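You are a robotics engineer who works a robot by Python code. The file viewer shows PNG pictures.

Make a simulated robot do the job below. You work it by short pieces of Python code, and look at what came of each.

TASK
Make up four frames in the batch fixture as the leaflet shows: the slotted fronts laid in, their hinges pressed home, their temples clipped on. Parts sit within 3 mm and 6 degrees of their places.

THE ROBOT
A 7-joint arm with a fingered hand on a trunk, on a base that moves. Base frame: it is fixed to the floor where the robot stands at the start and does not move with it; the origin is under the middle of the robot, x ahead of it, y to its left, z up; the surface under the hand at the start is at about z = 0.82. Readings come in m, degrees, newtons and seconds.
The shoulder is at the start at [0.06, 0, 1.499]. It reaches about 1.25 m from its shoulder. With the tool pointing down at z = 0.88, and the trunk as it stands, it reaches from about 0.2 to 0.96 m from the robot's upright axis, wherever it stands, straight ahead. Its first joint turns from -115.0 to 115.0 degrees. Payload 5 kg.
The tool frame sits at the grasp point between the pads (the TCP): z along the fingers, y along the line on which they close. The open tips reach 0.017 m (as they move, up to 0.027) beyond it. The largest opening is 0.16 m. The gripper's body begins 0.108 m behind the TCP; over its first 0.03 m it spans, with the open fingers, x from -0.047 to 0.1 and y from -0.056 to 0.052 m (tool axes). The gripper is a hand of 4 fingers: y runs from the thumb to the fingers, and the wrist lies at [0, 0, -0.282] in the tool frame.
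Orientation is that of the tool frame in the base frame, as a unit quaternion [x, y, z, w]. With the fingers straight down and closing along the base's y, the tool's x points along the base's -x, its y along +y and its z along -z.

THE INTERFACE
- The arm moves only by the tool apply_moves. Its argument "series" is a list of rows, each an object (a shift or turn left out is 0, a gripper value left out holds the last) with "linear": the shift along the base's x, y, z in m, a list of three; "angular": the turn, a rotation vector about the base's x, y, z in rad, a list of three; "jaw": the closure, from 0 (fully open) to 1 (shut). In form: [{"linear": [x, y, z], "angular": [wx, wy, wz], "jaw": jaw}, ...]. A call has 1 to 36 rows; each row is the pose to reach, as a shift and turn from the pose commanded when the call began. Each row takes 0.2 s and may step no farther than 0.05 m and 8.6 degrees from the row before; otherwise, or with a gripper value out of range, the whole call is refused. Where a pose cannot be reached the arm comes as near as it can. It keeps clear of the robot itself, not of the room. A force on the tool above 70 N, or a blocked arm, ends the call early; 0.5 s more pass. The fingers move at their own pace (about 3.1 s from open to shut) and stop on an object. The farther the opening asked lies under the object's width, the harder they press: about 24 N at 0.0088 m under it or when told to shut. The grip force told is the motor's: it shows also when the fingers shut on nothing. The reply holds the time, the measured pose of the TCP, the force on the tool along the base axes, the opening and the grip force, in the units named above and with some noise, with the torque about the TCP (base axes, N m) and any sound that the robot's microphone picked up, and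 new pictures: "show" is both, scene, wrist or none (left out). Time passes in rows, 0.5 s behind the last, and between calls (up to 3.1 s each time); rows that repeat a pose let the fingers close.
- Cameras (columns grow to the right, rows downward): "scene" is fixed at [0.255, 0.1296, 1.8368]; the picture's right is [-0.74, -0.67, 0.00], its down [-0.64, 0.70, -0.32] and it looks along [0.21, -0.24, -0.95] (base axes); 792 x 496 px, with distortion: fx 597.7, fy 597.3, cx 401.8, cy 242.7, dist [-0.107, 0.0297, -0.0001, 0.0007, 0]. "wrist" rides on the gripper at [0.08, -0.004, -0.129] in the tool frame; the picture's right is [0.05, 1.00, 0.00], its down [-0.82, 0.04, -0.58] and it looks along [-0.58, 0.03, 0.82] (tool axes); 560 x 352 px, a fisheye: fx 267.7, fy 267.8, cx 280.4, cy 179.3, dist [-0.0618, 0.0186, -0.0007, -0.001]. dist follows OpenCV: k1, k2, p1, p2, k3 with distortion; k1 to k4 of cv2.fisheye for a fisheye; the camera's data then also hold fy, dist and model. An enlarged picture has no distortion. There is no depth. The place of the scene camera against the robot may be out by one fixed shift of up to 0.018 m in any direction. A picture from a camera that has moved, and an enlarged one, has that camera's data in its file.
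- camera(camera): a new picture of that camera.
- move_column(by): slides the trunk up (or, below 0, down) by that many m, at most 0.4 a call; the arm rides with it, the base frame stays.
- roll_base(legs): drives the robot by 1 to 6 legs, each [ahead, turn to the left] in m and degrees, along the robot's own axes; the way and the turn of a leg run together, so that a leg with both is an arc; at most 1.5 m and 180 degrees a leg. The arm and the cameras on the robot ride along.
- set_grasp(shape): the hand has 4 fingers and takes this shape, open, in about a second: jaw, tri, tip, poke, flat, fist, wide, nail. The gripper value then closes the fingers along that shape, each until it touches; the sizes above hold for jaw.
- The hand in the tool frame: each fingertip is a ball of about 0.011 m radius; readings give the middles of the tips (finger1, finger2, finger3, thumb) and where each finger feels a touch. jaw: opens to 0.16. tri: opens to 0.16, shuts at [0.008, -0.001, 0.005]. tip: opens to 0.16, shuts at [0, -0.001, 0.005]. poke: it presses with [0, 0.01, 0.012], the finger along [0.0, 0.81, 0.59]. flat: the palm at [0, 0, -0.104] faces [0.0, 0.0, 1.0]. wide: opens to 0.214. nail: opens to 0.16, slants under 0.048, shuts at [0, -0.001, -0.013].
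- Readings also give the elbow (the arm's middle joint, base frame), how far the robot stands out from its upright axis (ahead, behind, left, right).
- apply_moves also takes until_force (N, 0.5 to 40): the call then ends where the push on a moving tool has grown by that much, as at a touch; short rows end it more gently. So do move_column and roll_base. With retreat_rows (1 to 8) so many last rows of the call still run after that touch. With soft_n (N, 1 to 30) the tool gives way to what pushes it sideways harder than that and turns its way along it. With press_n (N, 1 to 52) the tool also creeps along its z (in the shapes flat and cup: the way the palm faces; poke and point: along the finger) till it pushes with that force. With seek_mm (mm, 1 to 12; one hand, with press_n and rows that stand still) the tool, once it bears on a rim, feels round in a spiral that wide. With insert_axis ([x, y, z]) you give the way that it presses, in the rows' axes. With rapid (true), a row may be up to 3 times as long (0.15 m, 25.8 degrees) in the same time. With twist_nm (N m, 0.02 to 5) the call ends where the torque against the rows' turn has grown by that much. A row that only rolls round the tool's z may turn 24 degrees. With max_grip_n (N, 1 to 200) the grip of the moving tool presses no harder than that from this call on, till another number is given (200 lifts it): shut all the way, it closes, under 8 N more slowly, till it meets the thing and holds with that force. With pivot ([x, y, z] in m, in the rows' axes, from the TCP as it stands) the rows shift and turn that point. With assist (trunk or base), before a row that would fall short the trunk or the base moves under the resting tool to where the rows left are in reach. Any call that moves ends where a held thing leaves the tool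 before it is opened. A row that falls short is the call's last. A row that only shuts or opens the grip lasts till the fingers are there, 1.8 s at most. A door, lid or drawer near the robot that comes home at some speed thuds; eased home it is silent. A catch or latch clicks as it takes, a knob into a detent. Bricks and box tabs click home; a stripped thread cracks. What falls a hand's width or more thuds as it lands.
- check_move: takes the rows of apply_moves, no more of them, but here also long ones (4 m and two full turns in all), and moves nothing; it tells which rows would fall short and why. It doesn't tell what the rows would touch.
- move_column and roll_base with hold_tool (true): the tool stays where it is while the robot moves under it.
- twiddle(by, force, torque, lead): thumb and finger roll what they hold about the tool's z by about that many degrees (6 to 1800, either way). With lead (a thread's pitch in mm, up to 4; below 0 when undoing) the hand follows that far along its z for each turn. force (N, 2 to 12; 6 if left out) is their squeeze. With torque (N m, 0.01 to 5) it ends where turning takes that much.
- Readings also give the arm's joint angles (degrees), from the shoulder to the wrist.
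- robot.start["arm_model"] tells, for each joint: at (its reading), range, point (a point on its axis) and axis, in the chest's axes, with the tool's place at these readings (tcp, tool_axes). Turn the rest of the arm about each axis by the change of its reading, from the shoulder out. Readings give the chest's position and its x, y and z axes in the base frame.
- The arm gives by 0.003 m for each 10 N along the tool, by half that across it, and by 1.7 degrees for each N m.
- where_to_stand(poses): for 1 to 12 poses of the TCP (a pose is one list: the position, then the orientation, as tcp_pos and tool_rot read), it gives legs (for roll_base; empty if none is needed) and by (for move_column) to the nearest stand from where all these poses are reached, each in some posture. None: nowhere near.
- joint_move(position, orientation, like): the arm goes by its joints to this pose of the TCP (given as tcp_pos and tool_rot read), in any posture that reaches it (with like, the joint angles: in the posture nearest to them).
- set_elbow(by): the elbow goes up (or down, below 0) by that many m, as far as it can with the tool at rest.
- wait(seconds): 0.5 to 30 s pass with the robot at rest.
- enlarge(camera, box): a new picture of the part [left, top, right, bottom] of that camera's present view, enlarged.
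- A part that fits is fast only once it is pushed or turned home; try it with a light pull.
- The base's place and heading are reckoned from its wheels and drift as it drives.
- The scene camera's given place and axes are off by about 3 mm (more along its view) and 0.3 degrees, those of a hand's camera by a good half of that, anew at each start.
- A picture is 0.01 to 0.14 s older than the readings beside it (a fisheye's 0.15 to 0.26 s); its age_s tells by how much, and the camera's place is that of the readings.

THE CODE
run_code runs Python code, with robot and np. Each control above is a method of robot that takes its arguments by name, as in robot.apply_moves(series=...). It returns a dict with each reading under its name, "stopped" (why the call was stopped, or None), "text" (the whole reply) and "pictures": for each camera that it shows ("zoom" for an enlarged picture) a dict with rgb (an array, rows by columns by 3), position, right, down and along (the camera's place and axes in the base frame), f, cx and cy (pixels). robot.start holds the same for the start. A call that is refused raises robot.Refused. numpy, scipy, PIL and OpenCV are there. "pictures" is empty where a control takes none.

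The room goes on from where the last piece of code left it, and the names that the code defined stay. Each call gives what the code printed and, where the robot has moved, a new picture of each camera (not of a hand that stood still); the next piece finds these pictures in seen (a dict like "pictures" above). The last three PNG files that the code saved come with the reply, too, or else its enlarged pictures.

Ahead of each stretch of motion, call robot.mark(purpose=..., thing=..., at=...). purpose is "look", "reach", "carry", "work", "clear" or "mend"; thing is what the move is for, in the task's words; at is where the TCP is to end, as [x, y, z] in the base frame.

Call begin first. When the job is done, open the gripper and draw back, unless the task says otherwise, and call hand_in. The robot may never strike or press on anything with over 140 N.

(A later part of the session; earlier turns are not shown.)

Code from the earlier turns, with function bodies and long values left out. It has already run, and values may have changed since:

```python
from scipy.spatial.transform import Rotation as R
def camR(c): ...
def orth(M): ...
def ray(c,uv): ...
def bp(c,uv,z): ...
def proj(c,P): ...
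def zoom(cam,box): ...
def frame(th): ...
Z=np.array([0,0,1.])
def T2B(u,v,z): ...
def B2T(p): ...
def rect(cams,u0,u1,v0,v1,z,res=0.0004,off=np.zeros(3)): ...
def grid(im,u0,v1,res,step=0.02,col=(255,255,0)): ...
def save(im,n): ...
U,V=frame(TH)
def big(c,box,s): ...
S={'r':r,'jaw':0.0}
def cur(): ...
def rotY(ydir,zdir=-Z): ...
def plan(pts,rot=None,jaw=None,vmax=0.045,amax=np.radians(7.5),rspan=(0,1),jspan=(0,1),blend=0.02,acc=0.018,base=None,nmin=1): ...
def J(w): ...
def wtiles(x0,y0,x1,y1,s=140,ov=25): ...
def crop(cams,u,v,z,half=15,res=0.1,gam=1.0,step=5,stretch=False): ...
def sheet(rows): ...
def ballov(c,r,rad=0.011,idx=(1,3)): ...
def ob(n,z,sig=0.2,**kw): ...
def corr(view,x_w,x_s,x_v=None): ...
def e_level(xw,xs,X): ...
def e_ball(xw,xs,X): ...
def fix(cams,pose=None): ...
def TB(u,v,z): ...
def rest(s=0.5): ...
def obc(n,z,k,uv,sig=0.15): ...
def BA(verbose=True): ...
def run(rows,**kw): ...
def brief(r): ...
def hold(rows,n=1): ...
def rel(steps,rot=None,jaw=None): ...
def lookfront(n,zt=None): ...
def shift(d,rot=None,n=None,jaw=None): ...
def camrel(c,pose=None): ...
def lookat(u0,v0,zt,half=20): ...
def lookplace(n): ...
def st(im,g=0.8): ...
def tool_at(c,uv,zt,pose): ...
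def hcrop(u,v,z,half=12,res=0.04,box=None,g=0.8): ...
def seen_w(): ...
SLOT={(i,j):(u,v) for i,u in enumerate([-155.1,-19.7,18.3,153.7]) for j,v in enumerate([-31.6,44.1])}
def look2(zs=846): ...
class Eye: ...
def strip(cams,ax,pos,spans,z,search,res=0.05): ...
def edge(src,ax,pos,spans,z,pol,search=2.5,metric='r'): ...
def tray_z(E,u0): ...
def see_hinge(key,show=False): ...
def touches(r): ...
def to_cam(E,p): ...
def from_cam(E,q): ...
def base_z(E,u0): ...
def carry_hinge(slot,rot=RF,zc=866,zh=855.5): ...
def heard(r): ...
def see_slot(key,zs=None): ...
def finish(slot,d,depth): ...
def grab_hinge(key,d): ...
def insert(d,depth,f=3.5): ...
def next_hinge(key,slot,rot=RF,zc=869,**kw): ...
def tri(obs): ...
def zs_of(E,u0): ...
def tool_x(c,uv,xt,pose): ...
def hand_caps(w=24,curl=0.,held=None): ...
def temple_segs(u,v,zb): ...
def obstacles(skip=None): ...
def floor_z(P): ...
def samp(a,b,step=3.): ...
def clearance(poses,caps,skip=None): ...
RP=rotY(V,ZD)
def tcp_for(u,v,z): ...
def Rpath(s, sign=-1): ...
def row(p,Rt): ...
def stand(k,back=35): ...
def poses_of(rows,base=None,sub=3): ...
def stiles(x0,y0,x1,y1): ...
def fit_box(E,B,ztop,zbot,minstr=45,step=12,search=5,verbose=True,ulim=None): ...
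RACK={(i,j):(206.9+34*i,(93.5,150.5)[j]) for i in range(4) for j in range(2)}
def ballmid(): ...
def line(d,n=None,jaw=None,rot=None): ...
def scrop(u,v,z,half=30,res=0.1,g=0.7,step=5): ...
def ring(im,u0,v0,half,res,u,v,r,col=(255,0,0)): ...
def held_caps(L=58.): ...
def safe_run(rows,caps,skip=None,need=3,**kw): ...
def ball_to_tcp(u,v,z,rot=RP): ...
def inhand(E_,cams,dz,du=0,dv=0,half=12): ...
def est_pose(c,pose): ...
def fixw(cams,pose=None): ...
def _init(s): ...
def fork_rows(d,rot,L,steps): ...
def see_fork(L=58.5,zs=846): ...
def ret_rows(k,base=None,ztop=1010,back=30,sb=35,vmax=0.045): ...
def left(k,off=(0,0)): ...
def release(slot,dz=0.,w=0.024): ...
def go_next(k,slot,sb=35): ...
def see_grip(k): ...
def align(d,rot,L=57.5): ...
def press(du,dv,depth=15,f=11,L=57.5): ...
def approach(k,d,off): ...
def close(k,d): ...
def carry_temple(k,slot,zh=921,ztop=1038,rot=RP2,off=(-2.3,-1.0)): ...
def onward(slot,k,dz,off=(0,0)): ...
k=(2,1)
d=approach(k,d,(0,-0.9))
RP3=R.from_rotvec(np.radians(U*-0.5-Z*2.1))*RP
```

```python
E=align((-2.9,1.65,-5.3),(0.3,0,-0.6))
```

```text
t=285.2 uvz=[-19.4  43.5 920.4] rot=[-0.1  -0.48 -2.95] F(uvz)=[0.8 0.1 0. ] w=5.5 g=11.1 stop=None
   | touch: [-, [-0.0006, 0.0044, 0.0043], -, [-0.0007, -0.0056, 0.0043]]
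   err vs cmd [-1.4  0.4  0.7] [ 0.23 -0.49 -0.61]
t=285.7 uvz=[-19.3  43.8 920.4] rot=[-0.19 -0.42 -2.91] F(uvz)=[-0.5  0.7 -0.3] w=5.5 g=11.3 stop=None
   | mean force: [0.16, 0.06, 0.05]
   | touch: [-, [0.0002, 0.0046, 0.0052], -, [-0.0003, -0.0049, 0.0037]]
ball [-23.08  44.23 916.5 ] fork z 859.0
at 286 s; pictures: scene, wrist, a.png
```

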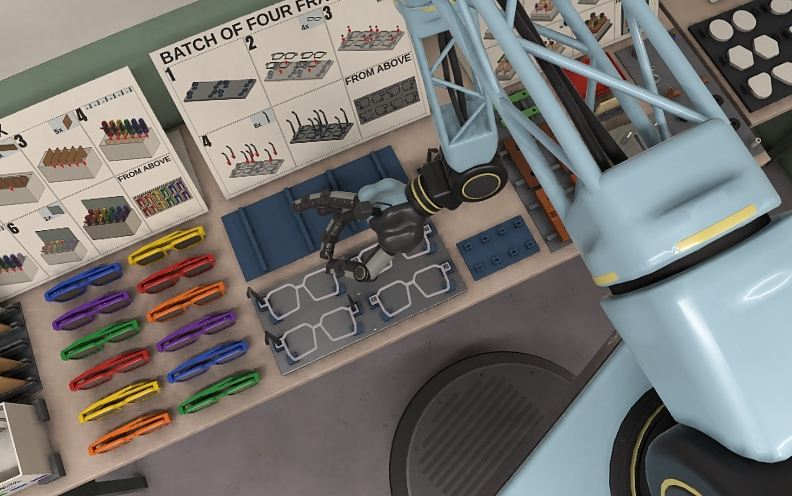

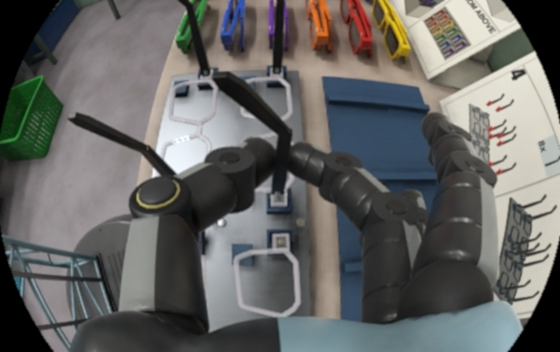

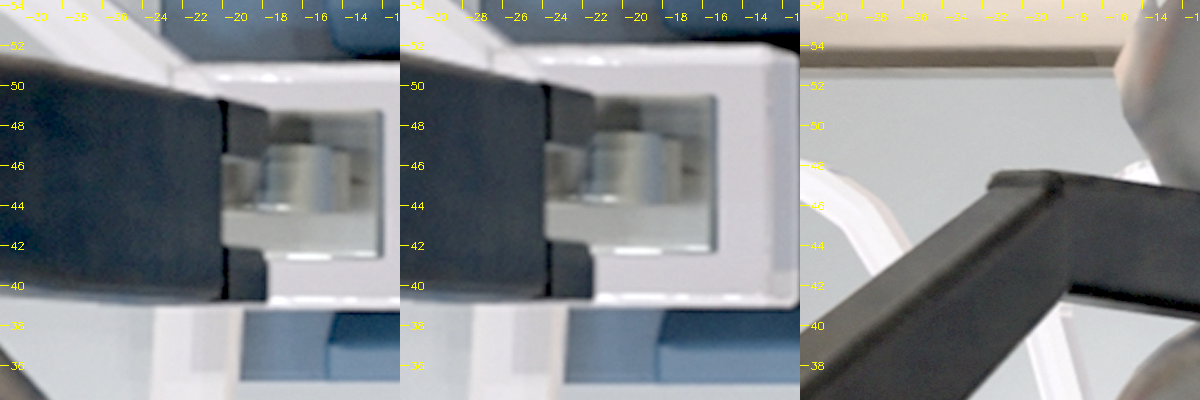

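```python
r=press(0.1,1.4,depth=15.5);E=see_fork(L=57.5)
```

```text
t=288.3 uvz=[-17.7  45.5 906.7] rot=[-0.2  -0.35 -2.72] F(uvz)=[-0.6  0.3  3.9] w=5.6 g=10.7 stop=stopped in row 9: the force on the tool changed by as much as was asked; the commanded pose now lies on the row's line, as far along as the tool got
   | touch: [-, [0.0007, 0.0042, 0.0047], -, [0.0006, -0.005, 0.0041]]
   | heard: snap
   | stopped in row 9: the force on the tool changed by as much as was asked; the commanded pose now lies on the row's line, as far along as the tool got
['heard: snap']
ball [-21.92  45.43 903.84] fork z 846.3
at 288 s; pictures: scene, wrist, a.png
```

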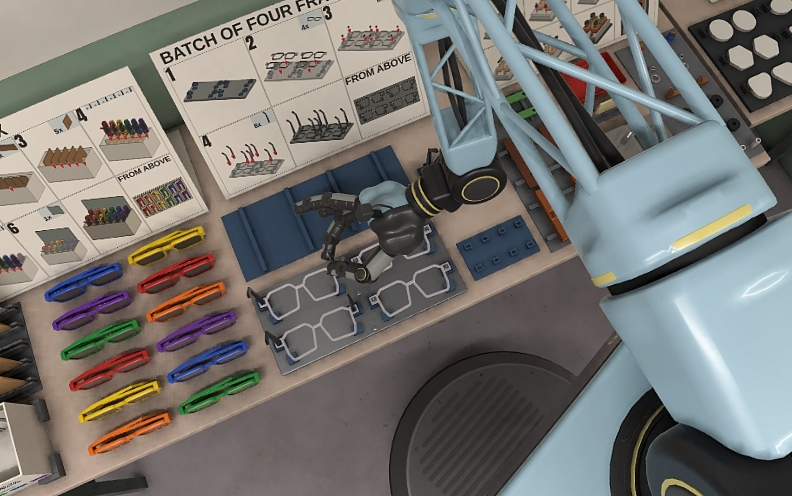

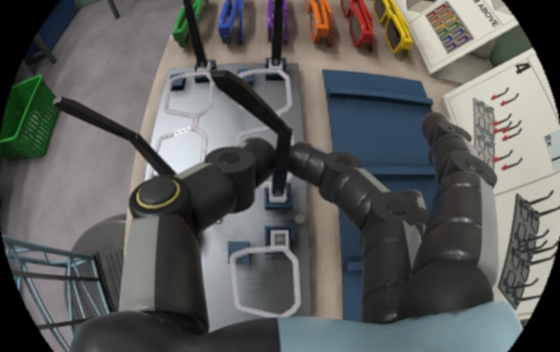

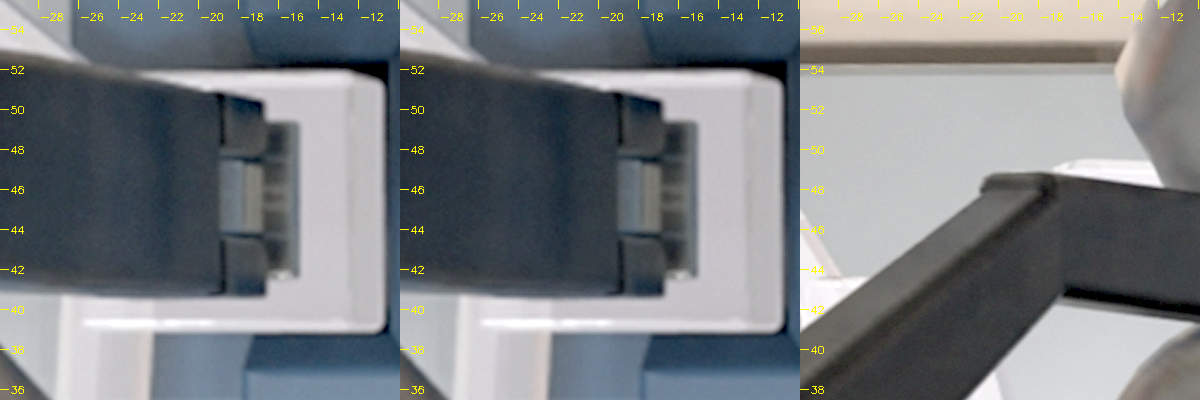

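```python
k=(1,0);d=onward((1,1),k,1.0)
```

```text
t=290.3 uvz=[-19.4  45.9 907.5] rot=[-0.1  -0.48 -2.95] F(uvz)=[-0.4  0.3  0.6] w=24.5 g=0.1 stop=None
   err vs cmd [-1.7  0.4 -0.2] [ 0.09 -0.13 -0.23]
[]
own (np.float64(4.5), 1, ('slot', (1, 1)), [0.0, -25.0, 4.0])
16 ((np.float64(16.0), 38, ('rack', (1, 0)), [0.0, -25.0, 4.0]), (np.float64(44.3), 0, [-30.0, 124.0, -14.0])) every row is in reach
t=293.9 uvz=[272.6  94.2 902.9] rot=[-0.14  0.32  0.15] F(uvz)=[ 0.1 -0.2 -0.1] w=24.6 g=0.1 stop=None
   err vs cmd [-2.3  0.  -2. ] [-0.04  0.2  -0.08]
t=294.4 uvz=[272.6  94.2 903.1] rot=[-0.16  0.39 -0.02] F(uvz)=[-0.6  0.8  0.2] w=24.6 g=0.1 stop=None
   | mean force: [0.02, -0.08, 0.02]
fit [0.27 1.86 1.68 0.45] inliers v0,v1,u0,u1 [9, 2, 5, 7] of 25 rms 0.08
left [-27.42   0.57 -16.83]
at 294 s; pictures: scene, wrist, a.png
```

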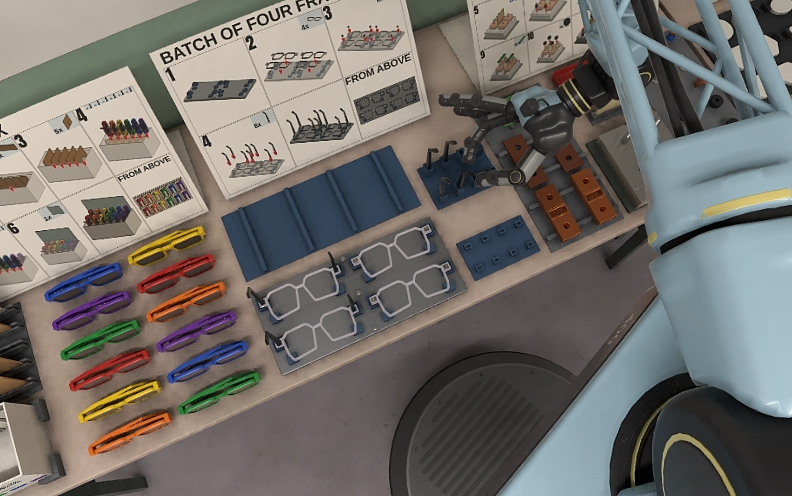

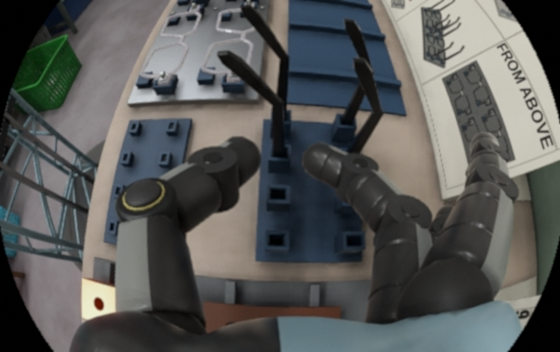

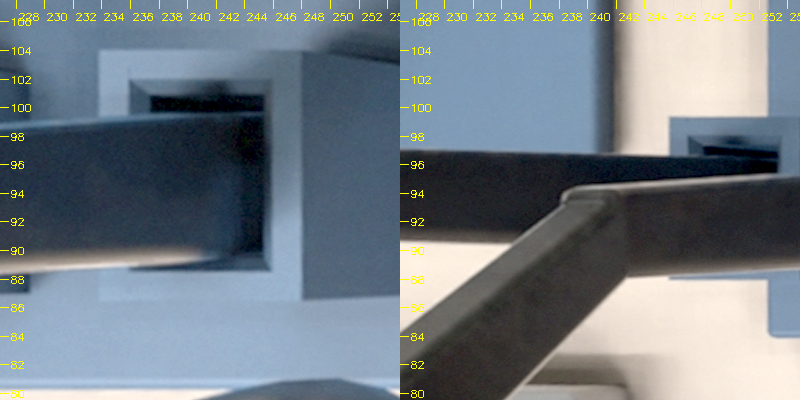

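```python
ks=[(1,0),(0,0),(1,1),(0,1)]
E=Eye()
top=np.hstack([scrop(RACK[q][0],RACK[q][1]-8,917.5,half=20,res=0.125) for q in ks])
x=S['x']
bot=np.hstack([E.crop(RACK[q][0]+x[0],RACK[q][1]+x[1]-8,917.5+x[2],half=20,res=0.125,g=0.6) for q in ks])
save(np.vstack([top,bot]),'a');print(E.cam, B2T(np.array([0.255,0.1296,1.8368]))*1000)
```

```text
[ 333.04707836   90.78285883 1042.19566244] [ -37.32742281 -255.8777511  1836.8       ]
at 294 s; pictures: a.png
```

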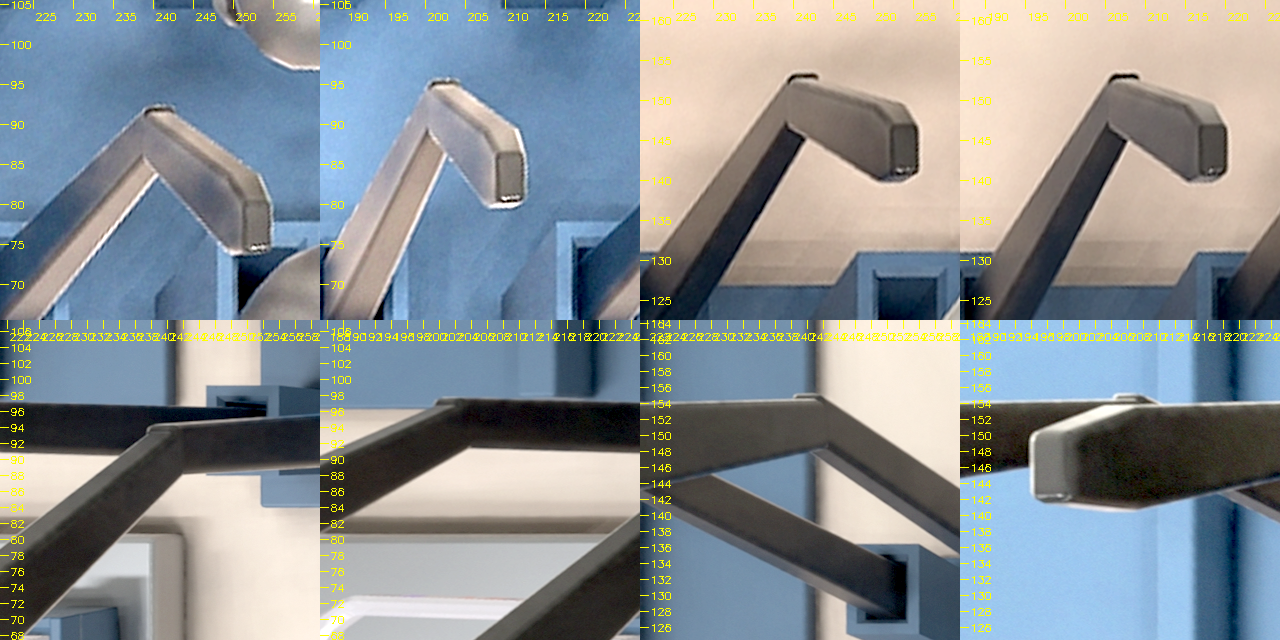

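```python
d=approach(k,d,(-0.2,-1.0))
```

```text
t=295.9 uvz=[247.1  94.1 888.3] rot=[-0.16  0.39 -0.02] F(uvz)=[-0.7  0.1 -0.1] w=24.6 g=0.1 stop=None
   err vs cmd [-0.2  0.4  0.3] [-0.06  0.26 -0.26]
t=296.4 uvz=[247.1  94.2 888.2] rot=[-0.16  0.39 -0.02] F(uvz)=[-0.3 -0.3 -0.1] w=24.6 g=0.1 stop=None
   | mean force: [0.04, -0.12, -0.13]
fit [0.5  1.7  2.33 0.44] inliers v0,v1,u0,u1 [9, 2, 5, 7] of 24 rms 0.07
left [-1.27  0.67 -1.  ]
ball [242.47  93.52 885.32]
at 296 s; pictures: scene, wrist, a.png
```

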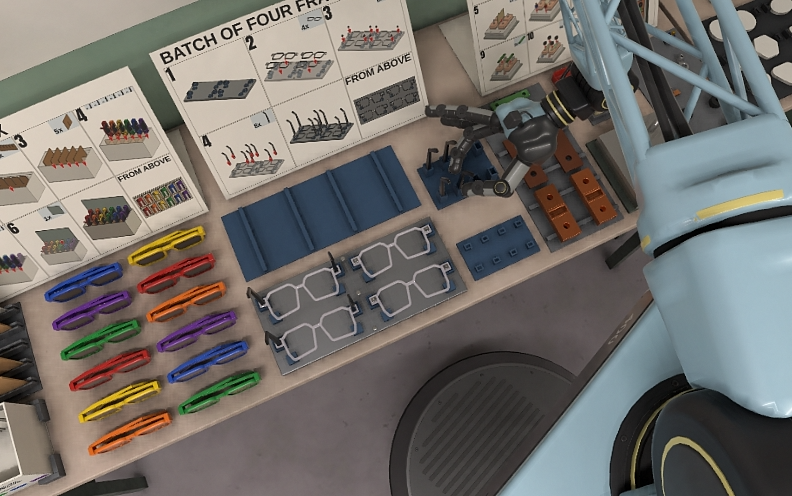

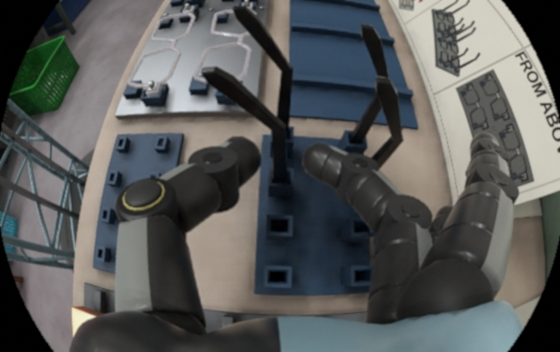

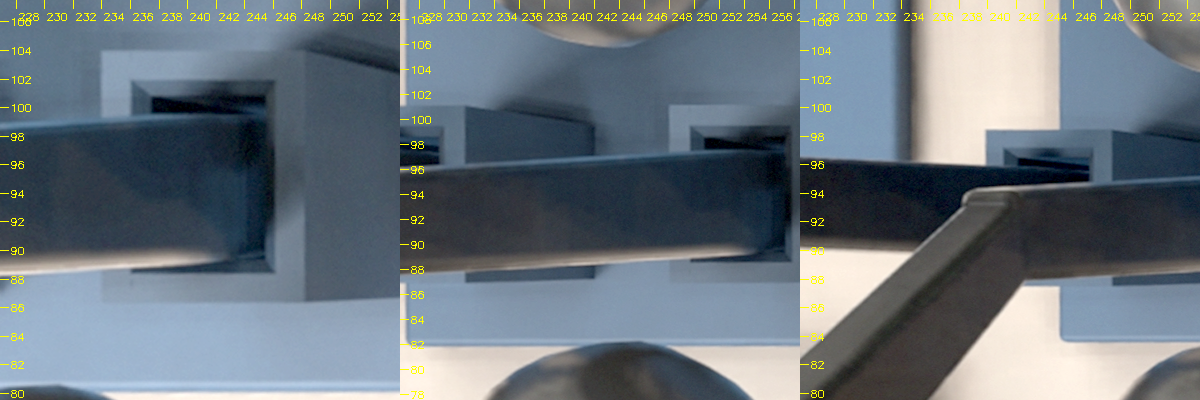

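```python
r=close(k,(-1.3,0.6,-1.0))
```

```text
t=298.5 uvz=[244.7  94.5 886.4] rot=[-0.16  0.39 -0.02] F(uvz)=[-0.3 -0.5  0.2] w=6.8 g=7.1 stop=None
   | mean force: [0.09, -0.34, -0.1]
   | touch: [-, [-0.0002, 0.004, 0.0049], -, [0.0003, -0.0046, 0.0042]]
   err vs cmd [-1.3  0.2 -0.6] [-0.06  0.26 -0.26]
ball [240.74  94.11 883.32]
at 299 s; pictures: scene, wrist, a.png
```

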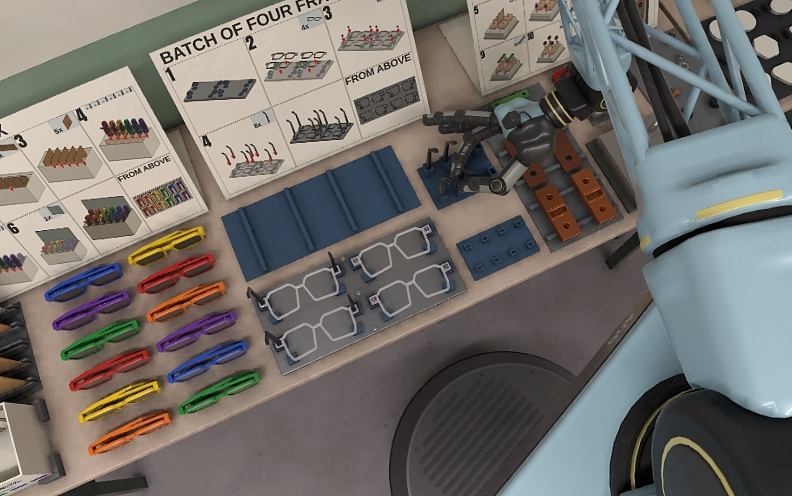

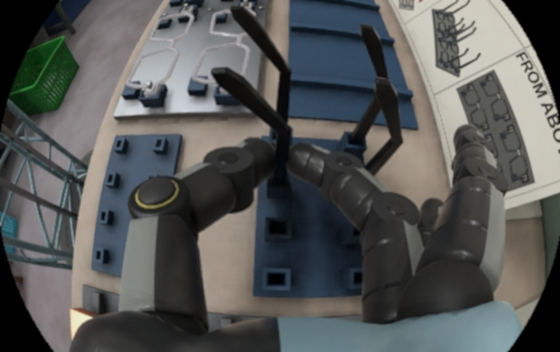

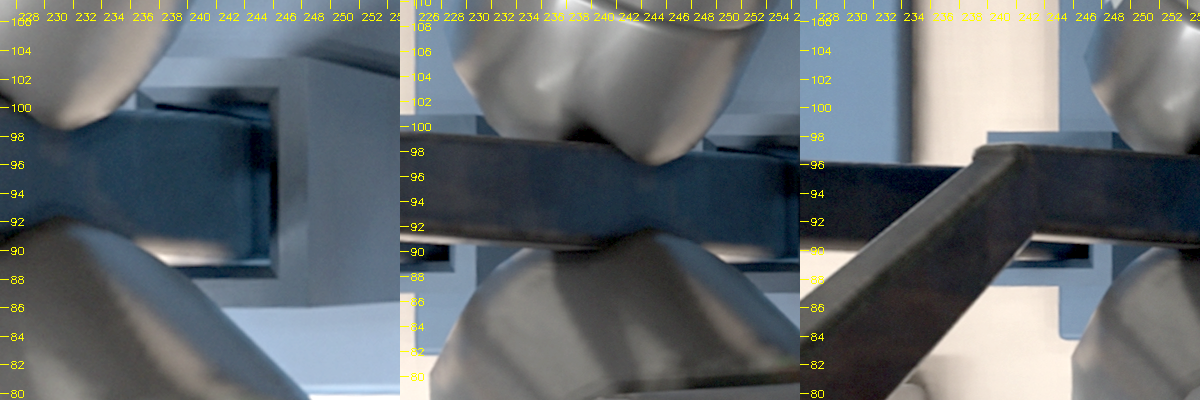

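```python
RP3=R.from_rotvec(np.radians(U*0.7-Z*2.4))*RP
carry_temple(k,(2,0),rot=RP3,off=(-1.2,-0.3));E=see_fork(L=57.5)
```

```text
19 ((np.float64(6.0), 56, ('hinge', (2, 0)), [-44.0, 0.0, 36.0]), (np.float64(2.5), 0, [-44.0, 0.0, 36.0])) every row is in reach
t=302.8 uvz=[ 21.2 -31.4 924.1] rot=[ 0.62 -0.15 -1.97] F(uvz)=[ 0.1  0.  -0.5] w=4.8 g=11.5 stop=None
   | touch: [-, [0.0, 0.0038, 0.0065], -, [0.0, -0.0038, 0.004]]
   err vs cmd [-1.8  1.2 -0.3] [-0.13  0.12  0.18]
t=303.4 uvz=[ 20.7 -31.4 924.3] rot=[ 0.67 -0.18 -1.89] F(uvz)=[0.1 0.4 0.9] w=4.8 g=10.5 stop=None
   | mean force: [0.01, -0.22, -0.38]
   | touch: [-, [-0.0001, 0.004, 0.0057], -, [-0.0002, -0.0034, 0.0036]]
ball [ 16.22 -31.27 921.69] fork z 864.2
at 303 s; pictures: scene, wrist, a.png
```

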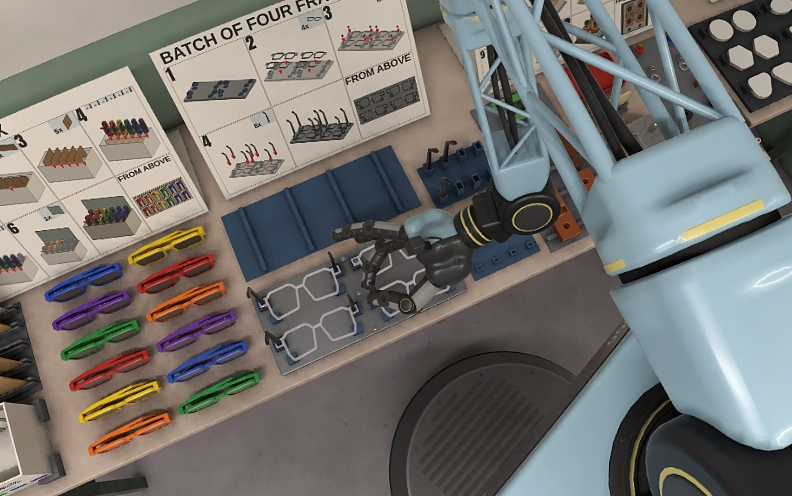

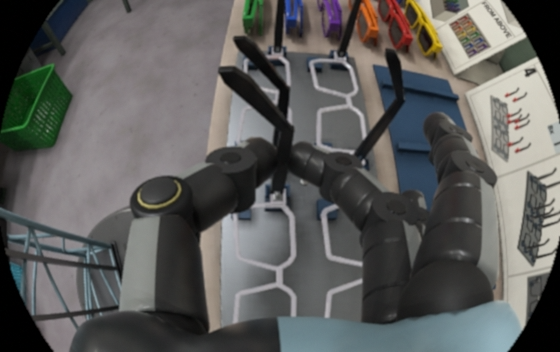

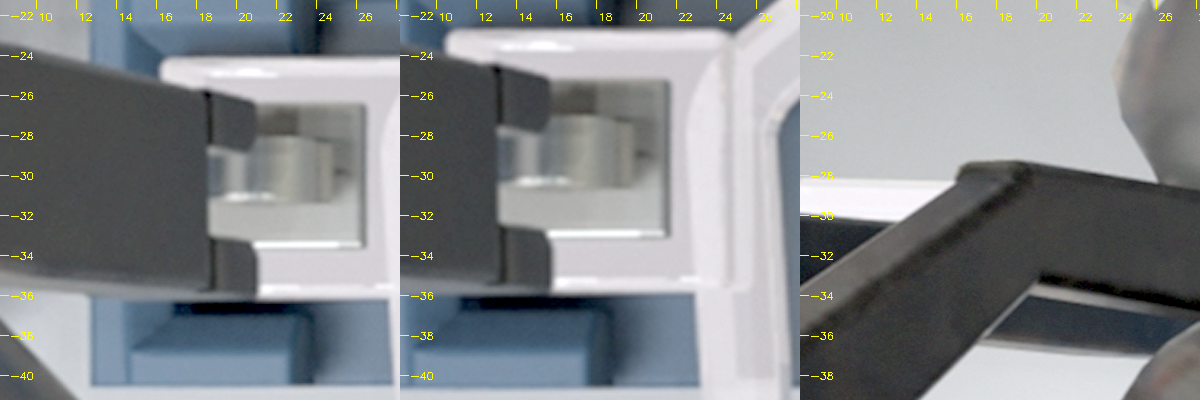

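```python
ks=[(0,0),(0,1),(1,0),(1,1)]
top=np.hstack([scrop(SLOT[q][0],SLOT[q][1],941.0,half=16,res=0.1,step=2) for q in ks])
bot=np.hstack([scrop(SLOT[q][0],SLOT[q][1],846,half=16,res=0.1,step=2) for q in ks])
save(np.vstack([top,bot]),'a')
E=Eye()
top=np.hstack([E.crop(SLOT[q][0],SLOT[q][1],941.0,half=16,res=0.1,g=0.6) for q in ks])
bot=np.hstack([E.crop(SLOT[q][0],SLOT[q][1],846,half=16,res=0.1,g=0.6) for q in ks])
save(np.vstack([top,bot]),'b');print(E.cam)
```

```text
Traceback (most recent call last):
  File "code142", line 6, in <module>
    top=np.hstack([E.crop(SLOT[q][0],SLOT[q][1],941.0,half=16,res=0.1,g=0.6) for q in ks])
                   ~~~~~~^^^^^^^^^^^^^^^^^^^^^^^^^^^^^^^^^^^^^^^^^^^^^^^^^^^
  File "code61", line 11, in crop
    def crop(s,u,v,z,half=10,res=0.05,size=90,g=0.8,step=2): return crop(s.near(u,v,z,size),u,v,z,half=half,res=res,stretch=True,gam=g,step=step)
                                                                    ~~~~^^^^^^^^^^^^^^^^^^^^^^^^^^^^^^^^^^^^^^^^^^^^^^^^^^^^^^^^^^^^^^^^^^^^^^^^^
  File "code14", line 4, in crop
    im=rect(cams,u0,u1,v0,v1,z/1000,res/1000)
  File "code6", line 22, in rect
    for c in cams:
             ^^^^
TypeError: 'NoneType' object is not iterable
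at 303 s; pictures: a.png
```

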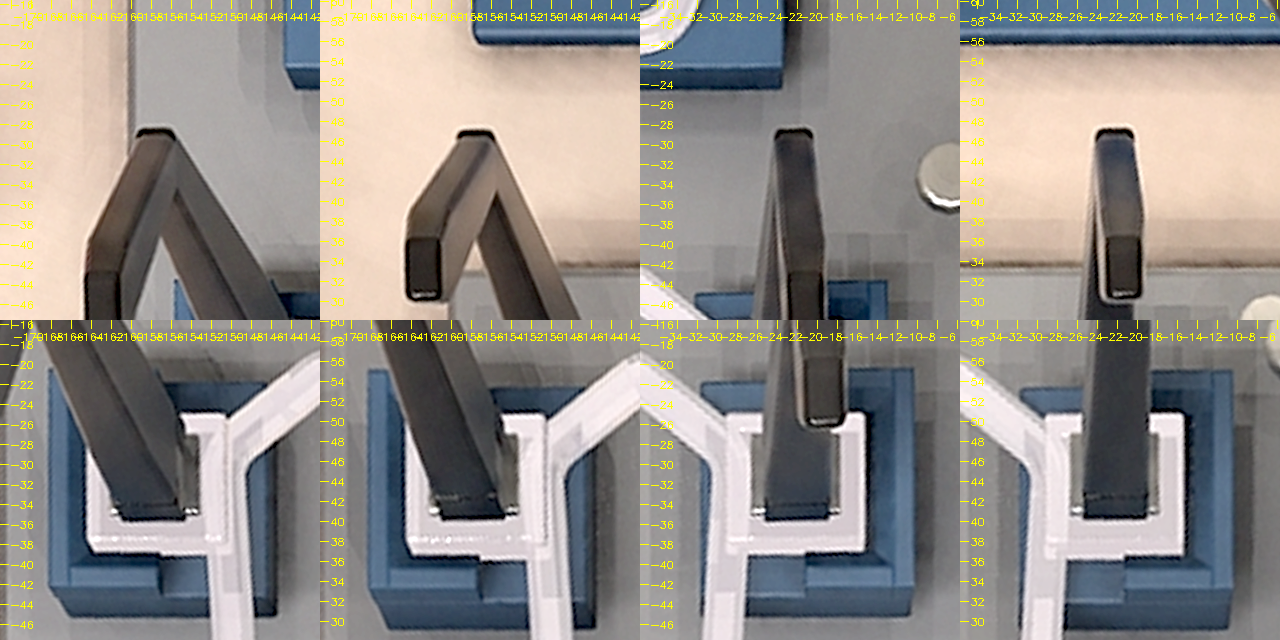

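```python
E=align((-1.7,1.9,-6.2),(0.2,0.8,-0.4))
```

```text
t=304.3 uvz=[ 20.  -29.9 918.8] rot=[ 1.01  0.82 -2.46] F(uvz)=[ 0.6  0.4 -0.6] w=4.8 g=11.1 stop=None
   | touch: [-, [-0.0001, 0.0042, 0.006], -, [0.0, -0.0038, 0.004]]
   err vs cmd [-2.1  1.   0.7] [0.09 0.28 0.09]
t=304.8 uvz=[ 19.9 -30.3 918.8] rot=[ 0.93  0.69 -2.49] F(uvz)=[-0.  -0.2 -0.9] w=4.8 g=11.1 stop=None
   | mean force: [0.33, 0.01, 0.02]
   | touch: [-, [0.0, 0.0045, 0.0057], -, [-0.0004, -0.0039, 0.0037]]
ball [ 15.35 -30.5  916.15] fork z 858.6
at 305 s; pictures: scene, wrist, a.png
```

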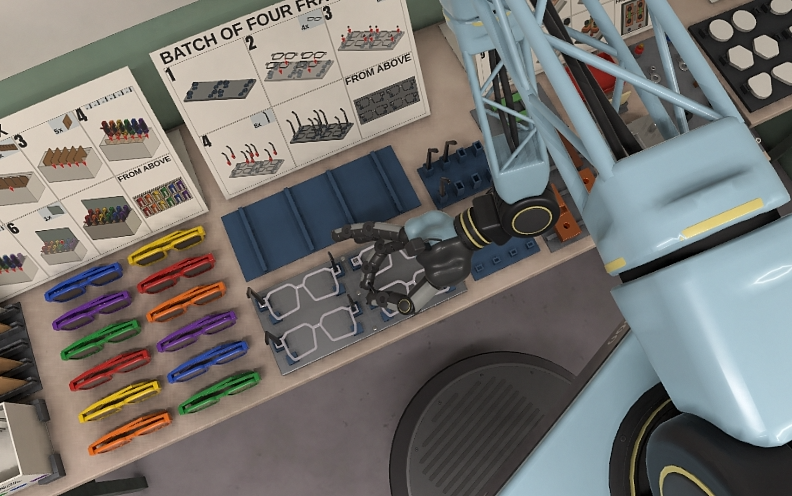

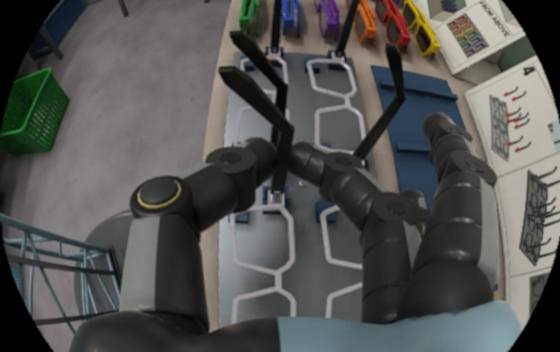

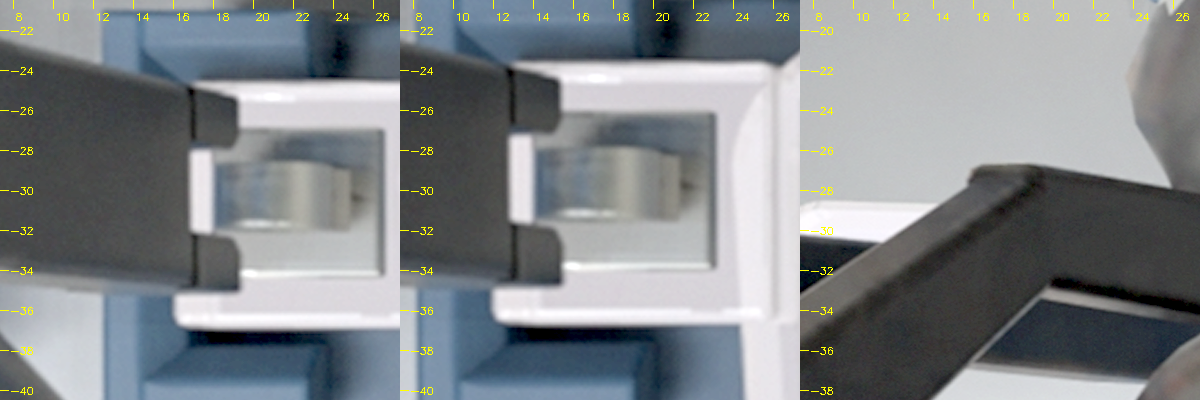

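```python
r=press(1.4,0.1,depth=15.5);E=see_fork(L=57.5)
```

```text
t=307.2 uvz=[ 21.6 -30.6 907.3] rot=[ 1.1   0.76 -2.51] F(uvz)=[ 0.1 -0.8  4. ] w=5.0 g=11.3 stop=stopped in row 9: the force on the tool changed by as much as was asked; the commanded pose now lies on the row's line, as far along as the tool got
   | touch: [-, [0.0006, 0.0039, 0.0068], -, [0.0003, -0.004, 0.0041]]
   | heard: snap
   | stopped in row 9: the force on the tool changed by as much as was asked; the commanded pose now lies on the row's line, as far along as the tool got
['heard: snap']
ball [ 16.53 -30.32 904.54] fork z 847.0
at 307 s; pictures: scene, wrist, a.png
```

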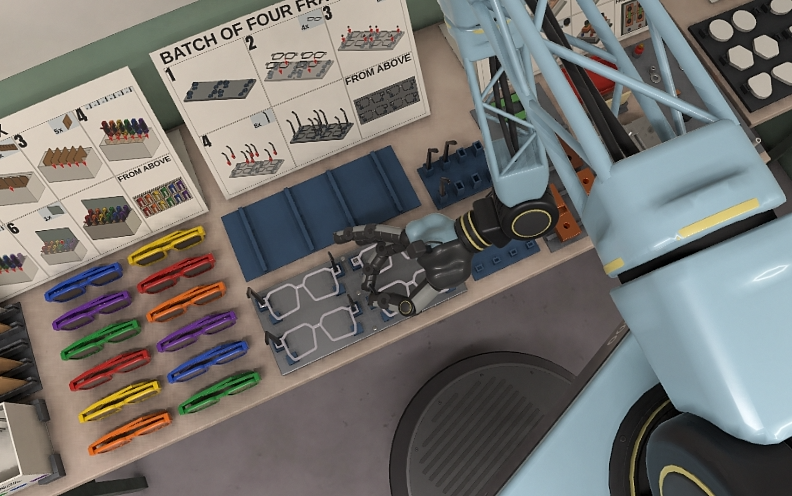

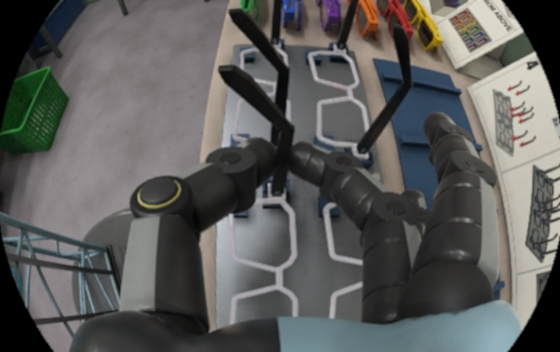

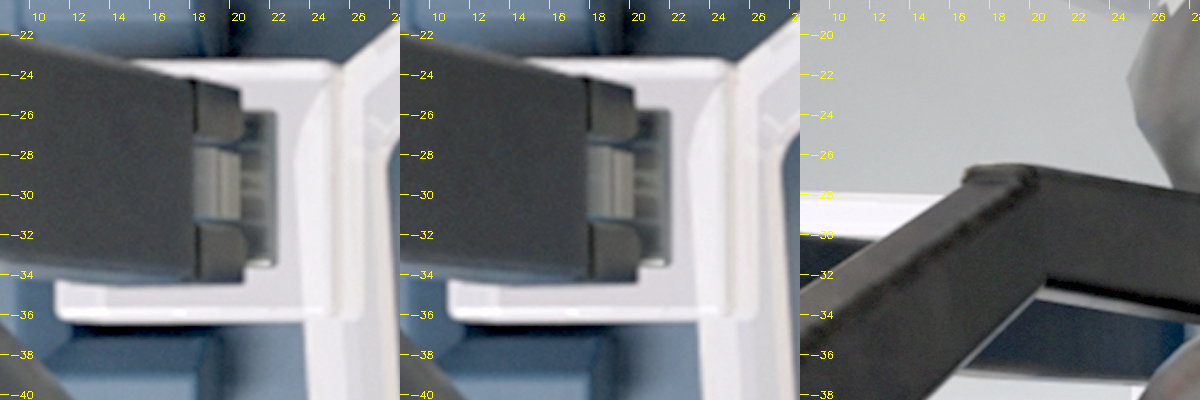

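```python
k=(1,1);d=onward((2,0),k,1.0)
```

```text
t=309.3 uvz=[ 21.8 -30.4 907.5] rot=[ 1.01  0.63 -2.53] F(uvz)=[ 0.4 -0.1 -0.1] w=24.7 g=0.1 stop=None
   err vs cmd [ 0.2  0.2 -0.8] [-0.09 -0.13 -0.03]
[]
own (np.float64(5.1), 0, ('slot', (2, 0)), [0.0, -25.0, 4.0])
16 ((np.float64(16.0), 38, ('rack', (1, 1)), [0.0, -25.0, 4.0]), (np.float64(45.8), 0, [-30.0, 106.0, -35.0])) every row is in reach
t=313.0 uvz=[271.8 149.3 903.8] rot=[-0.06  0.08  0.03] F(uvz)=[ 0.6  1.  -0.7] w=24.7 g=0.1 stop=None
   err vs cmd [-1.2 -2.  -1.7] [-0.14 -0.05  0.01]
t=313.5 uvz=[271.9 149.1 903.9] rot=[-0.04  0.01 -0.15] F(uvz)=[-0.2  0.9  1. ] w=24.7 g=0.1 stop=None
   | mean force: [0.2, 0.28, 0.03]
fit [-0.38  1.05  1.48  1.56] inliers v0,v1,u0,u1 [2, 10, 3, 7] of 26 rms 0.11
left [-26.81   1.29 -17.86]
at 313 s; pictures: scene, wrist, a.png
```

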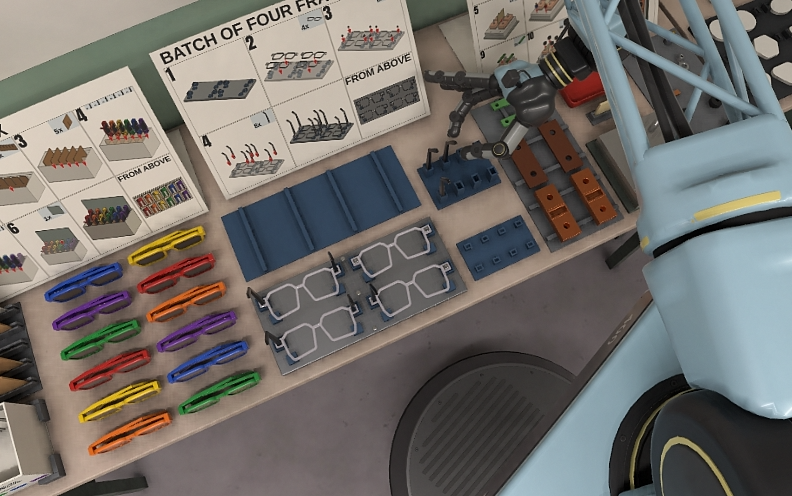

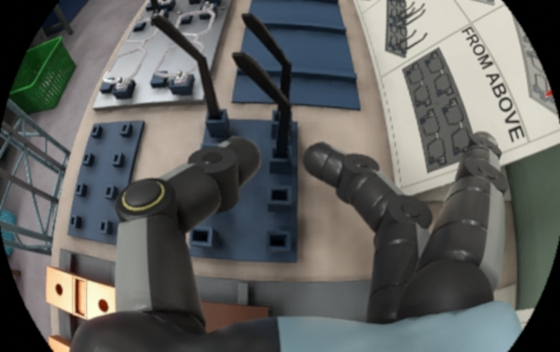

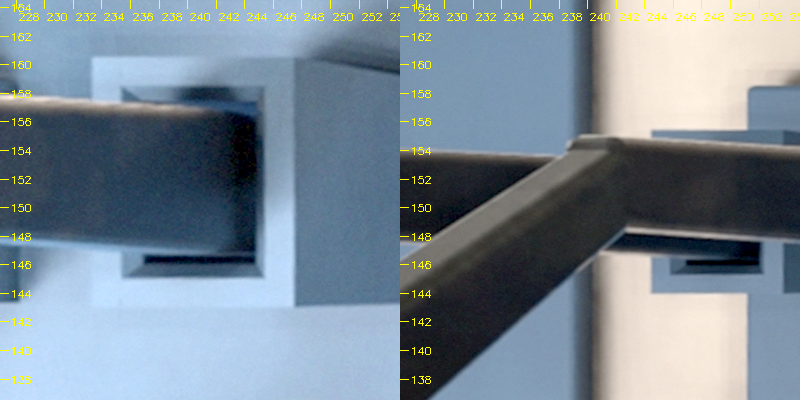

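```python
d=approach(k,d,(-0.2,-0.9))
```

```text
t=314.7 uvz=[245.5 152.4 885.6] rot=[-0.07  0.15 -0.14] F(uvz)=[-0.8  0.9 -0.2] w=24.7 g=0.1 stop=None
   err vs cmd [-0.5  0.7 -2. ] [-0.16  0.02 -0.17]
t=315.2 uvz=[246.  152.4 885.6] rot=[-0.08  0.03 -0.03] F(uvz)=[0.5 1.3 0. ] w=24.7 g=0.0 stop=None
   | mean force: [0.25, 0.03, -0.02]
fit [0.07 1.83 2.1  2.95] inliers v0,v1,u0,u1 [0, 10, 3, 6] of 21 rms 0.04
left [-0.42 -0.73  0.78]
ball [241.19 152.16 883.32]
at 315 s; pictures: scene, wrist, a.png
```

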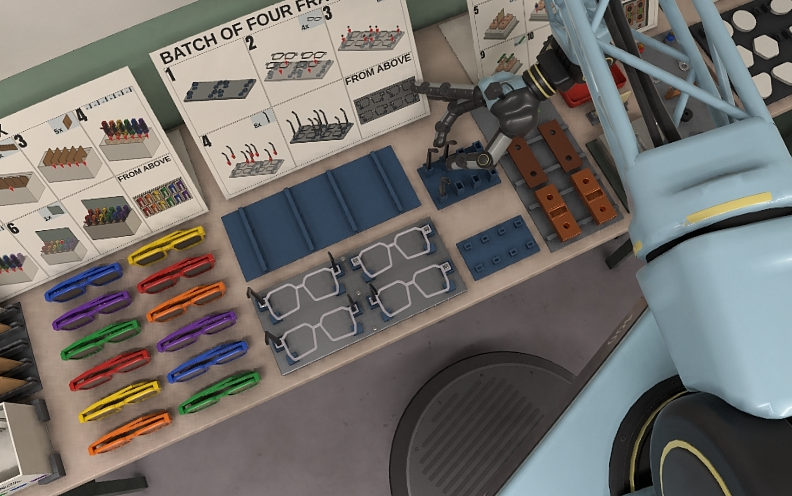

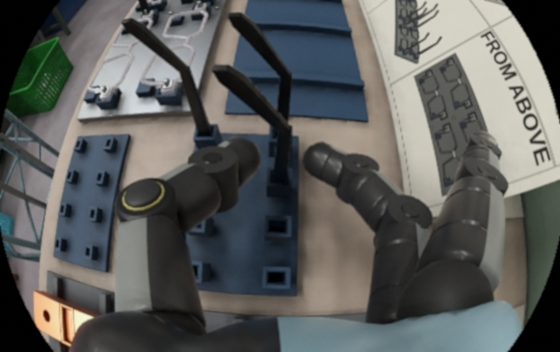

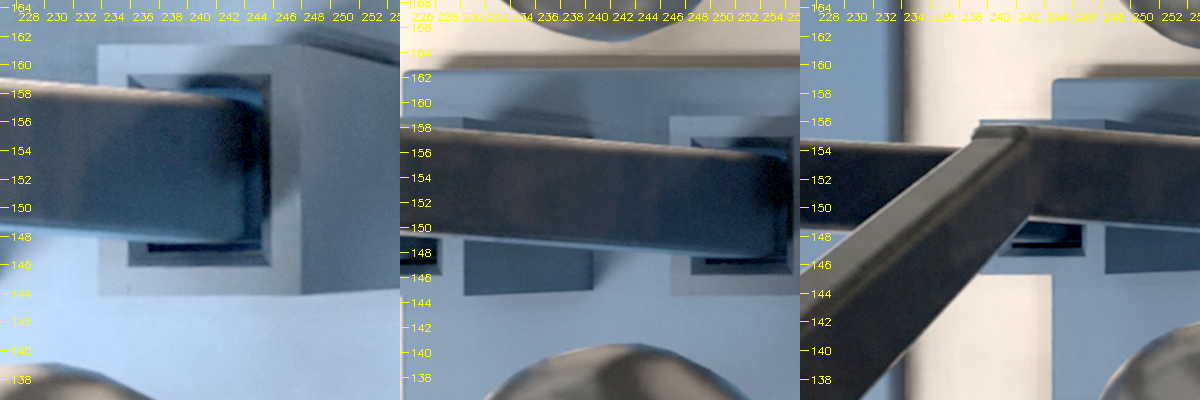

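```python
r=run([{'jaw':1.0}]*3,max_grip_n=7.5);S['E']=Eye();see_grip(k)
```

```text
t=317.4 uvz=[246.  152.4 885.6] rot=[-0.   -0.02 -0.07] F(uvz)=[-0.7  0.2  0.4] w=4.6 g=7.5 stop=None
   | mean force: [0.09, 0.14, 0.08]
   | touch: [-, [0.0002, 0.0042, 0.0058], -, [0.0005, -0.0046, 0.0039]]
   err vs cmd [-0.   0.7 -2. ] [-0.08 -0.15 -0.1 ]
ball [241.27 152.26 883.31]
at 317 s; pictures: scene, wrist, a.png
```

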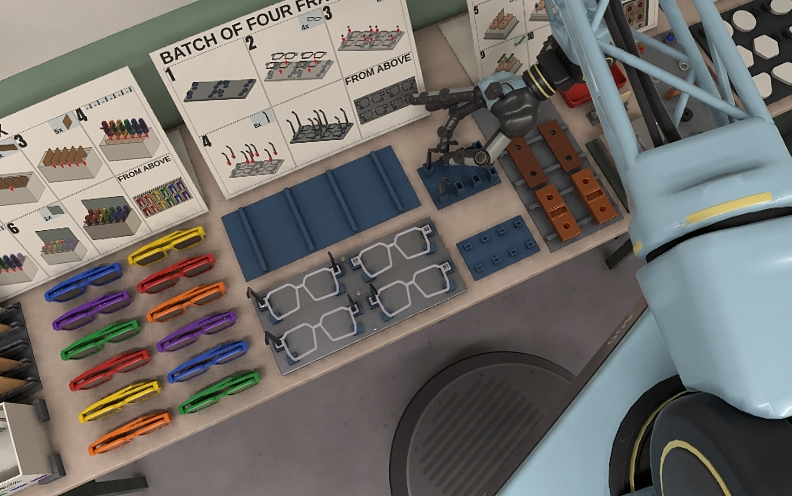

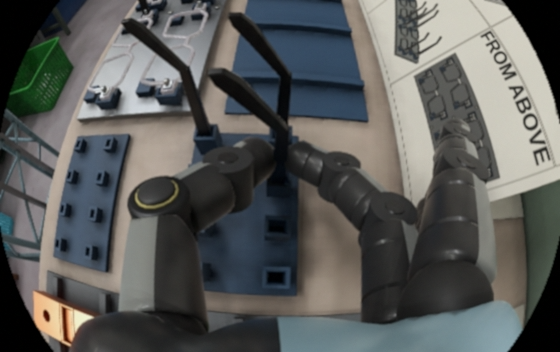

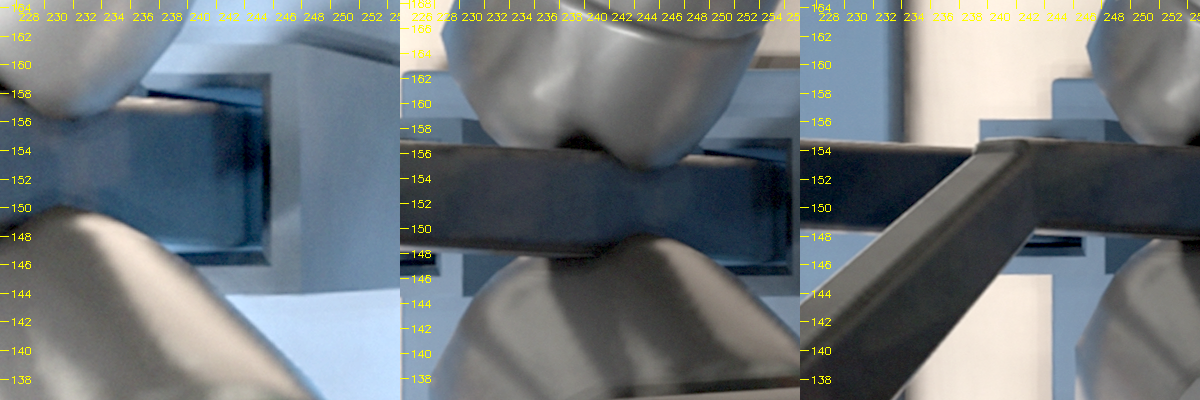

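```python
RP3=R.from_rotvec(np.radians(U*0.6+V*0.4-Z*2.5))*RP
carry_temple(k,(2,1),rot=RP3,off=(-1.2,-0.5));E=see_fork(L=57.5)
```

```text
18 ((np.float64(6.1), 53, ('hinge', (2, 1)), [-44.0, 0.0, 36.0]), (np.float64(1.8), 0, [-44.0, 0.0, 36.0])) every row is in reach
t=321.5 uvz=[ 20.3  42.9 923.8] rot=[ 0.5   0.42 -2.34] F(uvz)=[0.6 1.  0.3] w=4.6 g=11.1 stop=None
   | touch: [-, [-0.0001, 0.0028, 0.0067], -, [-0.0002, -0.0049, 0.004]]
   err vs cmd [-1.3  0.5 -2. ] [-0.19 -0.13  0.07]
t=322.1 uvz=[ 20.4  43.  923.9] rot=[ 0.5   0.42 -2.34] F(uvz)=[ 0.2 -0.2 -0.3] w=4.6 g=10.6 stop=None
   | mean force: [0.18, -0.09, 0.23]
   | touch: [-, [-0.0003, 0.0034, 0.006], -, [0.001, -0.0043, 0.0034]]
ball [ 15.42  43.46 921.09] fork z 863.6
at 322 s; pictures: scene, wrist, a.png
```

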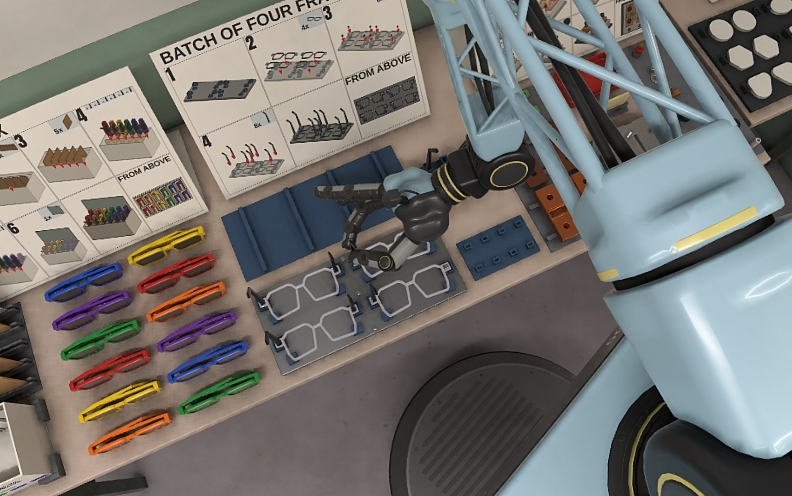

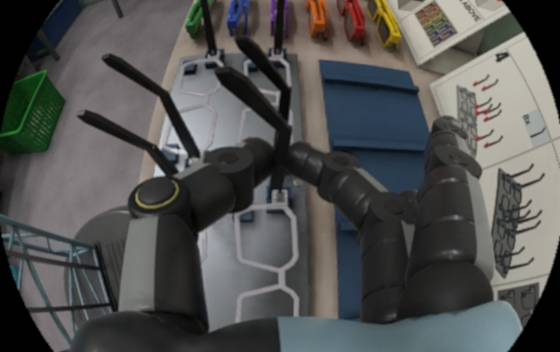

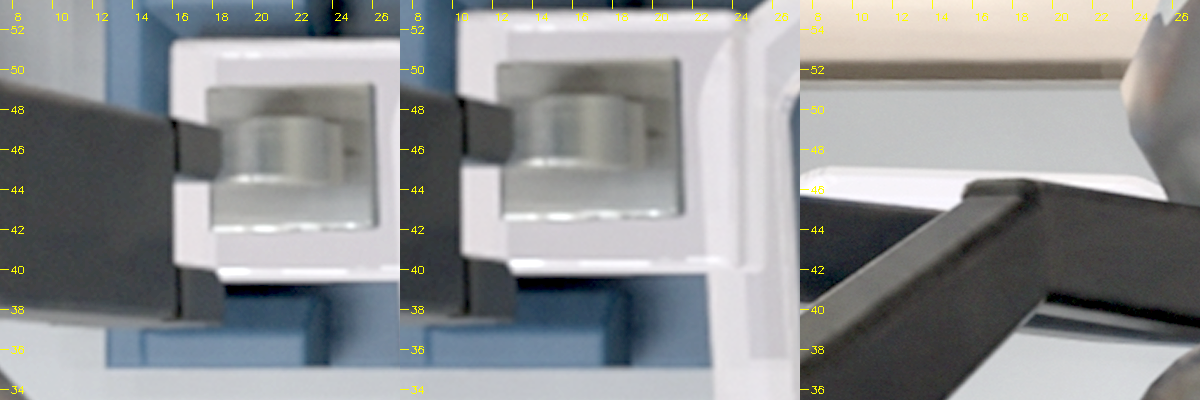

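```python
E=align((0.7,4.2,-5.5),(0.3,0,0))
```

```text
t=323.0 uvz=[ 22.   45.2 919.4] rot=[ 0.36  0.58 -2.19] F(uvz)=[-0.8 -0.8 -0.1] w=4.6 g=11.5 stop=None
   | touch: [-, [-0.0007, 0.0032, 0.0052], -, [-0.0001, -0.0047, 0.0044]]
   err vs cmd [-0.3 -1.1 -0.9] [-0.62  0.03  0.21]
t=323.5 uvz=[ 22.   45.1 919.6] rot=[ 0.48  0.56 -2.32] F(uvz)=[0.4 0.5 0.2] w=4.6 g=11.4 stop=None
   | mean force: [0.08, 0.34, -0.02]
   | touch: [-, [-0.0008, 0.003, 0.006], -, [0.0005, -0.0048, 0.0037]]
ball [ 17.38  46.52 916.81] fork z 859.3
at 324 s; pictures: scene, wrist, a.png
```

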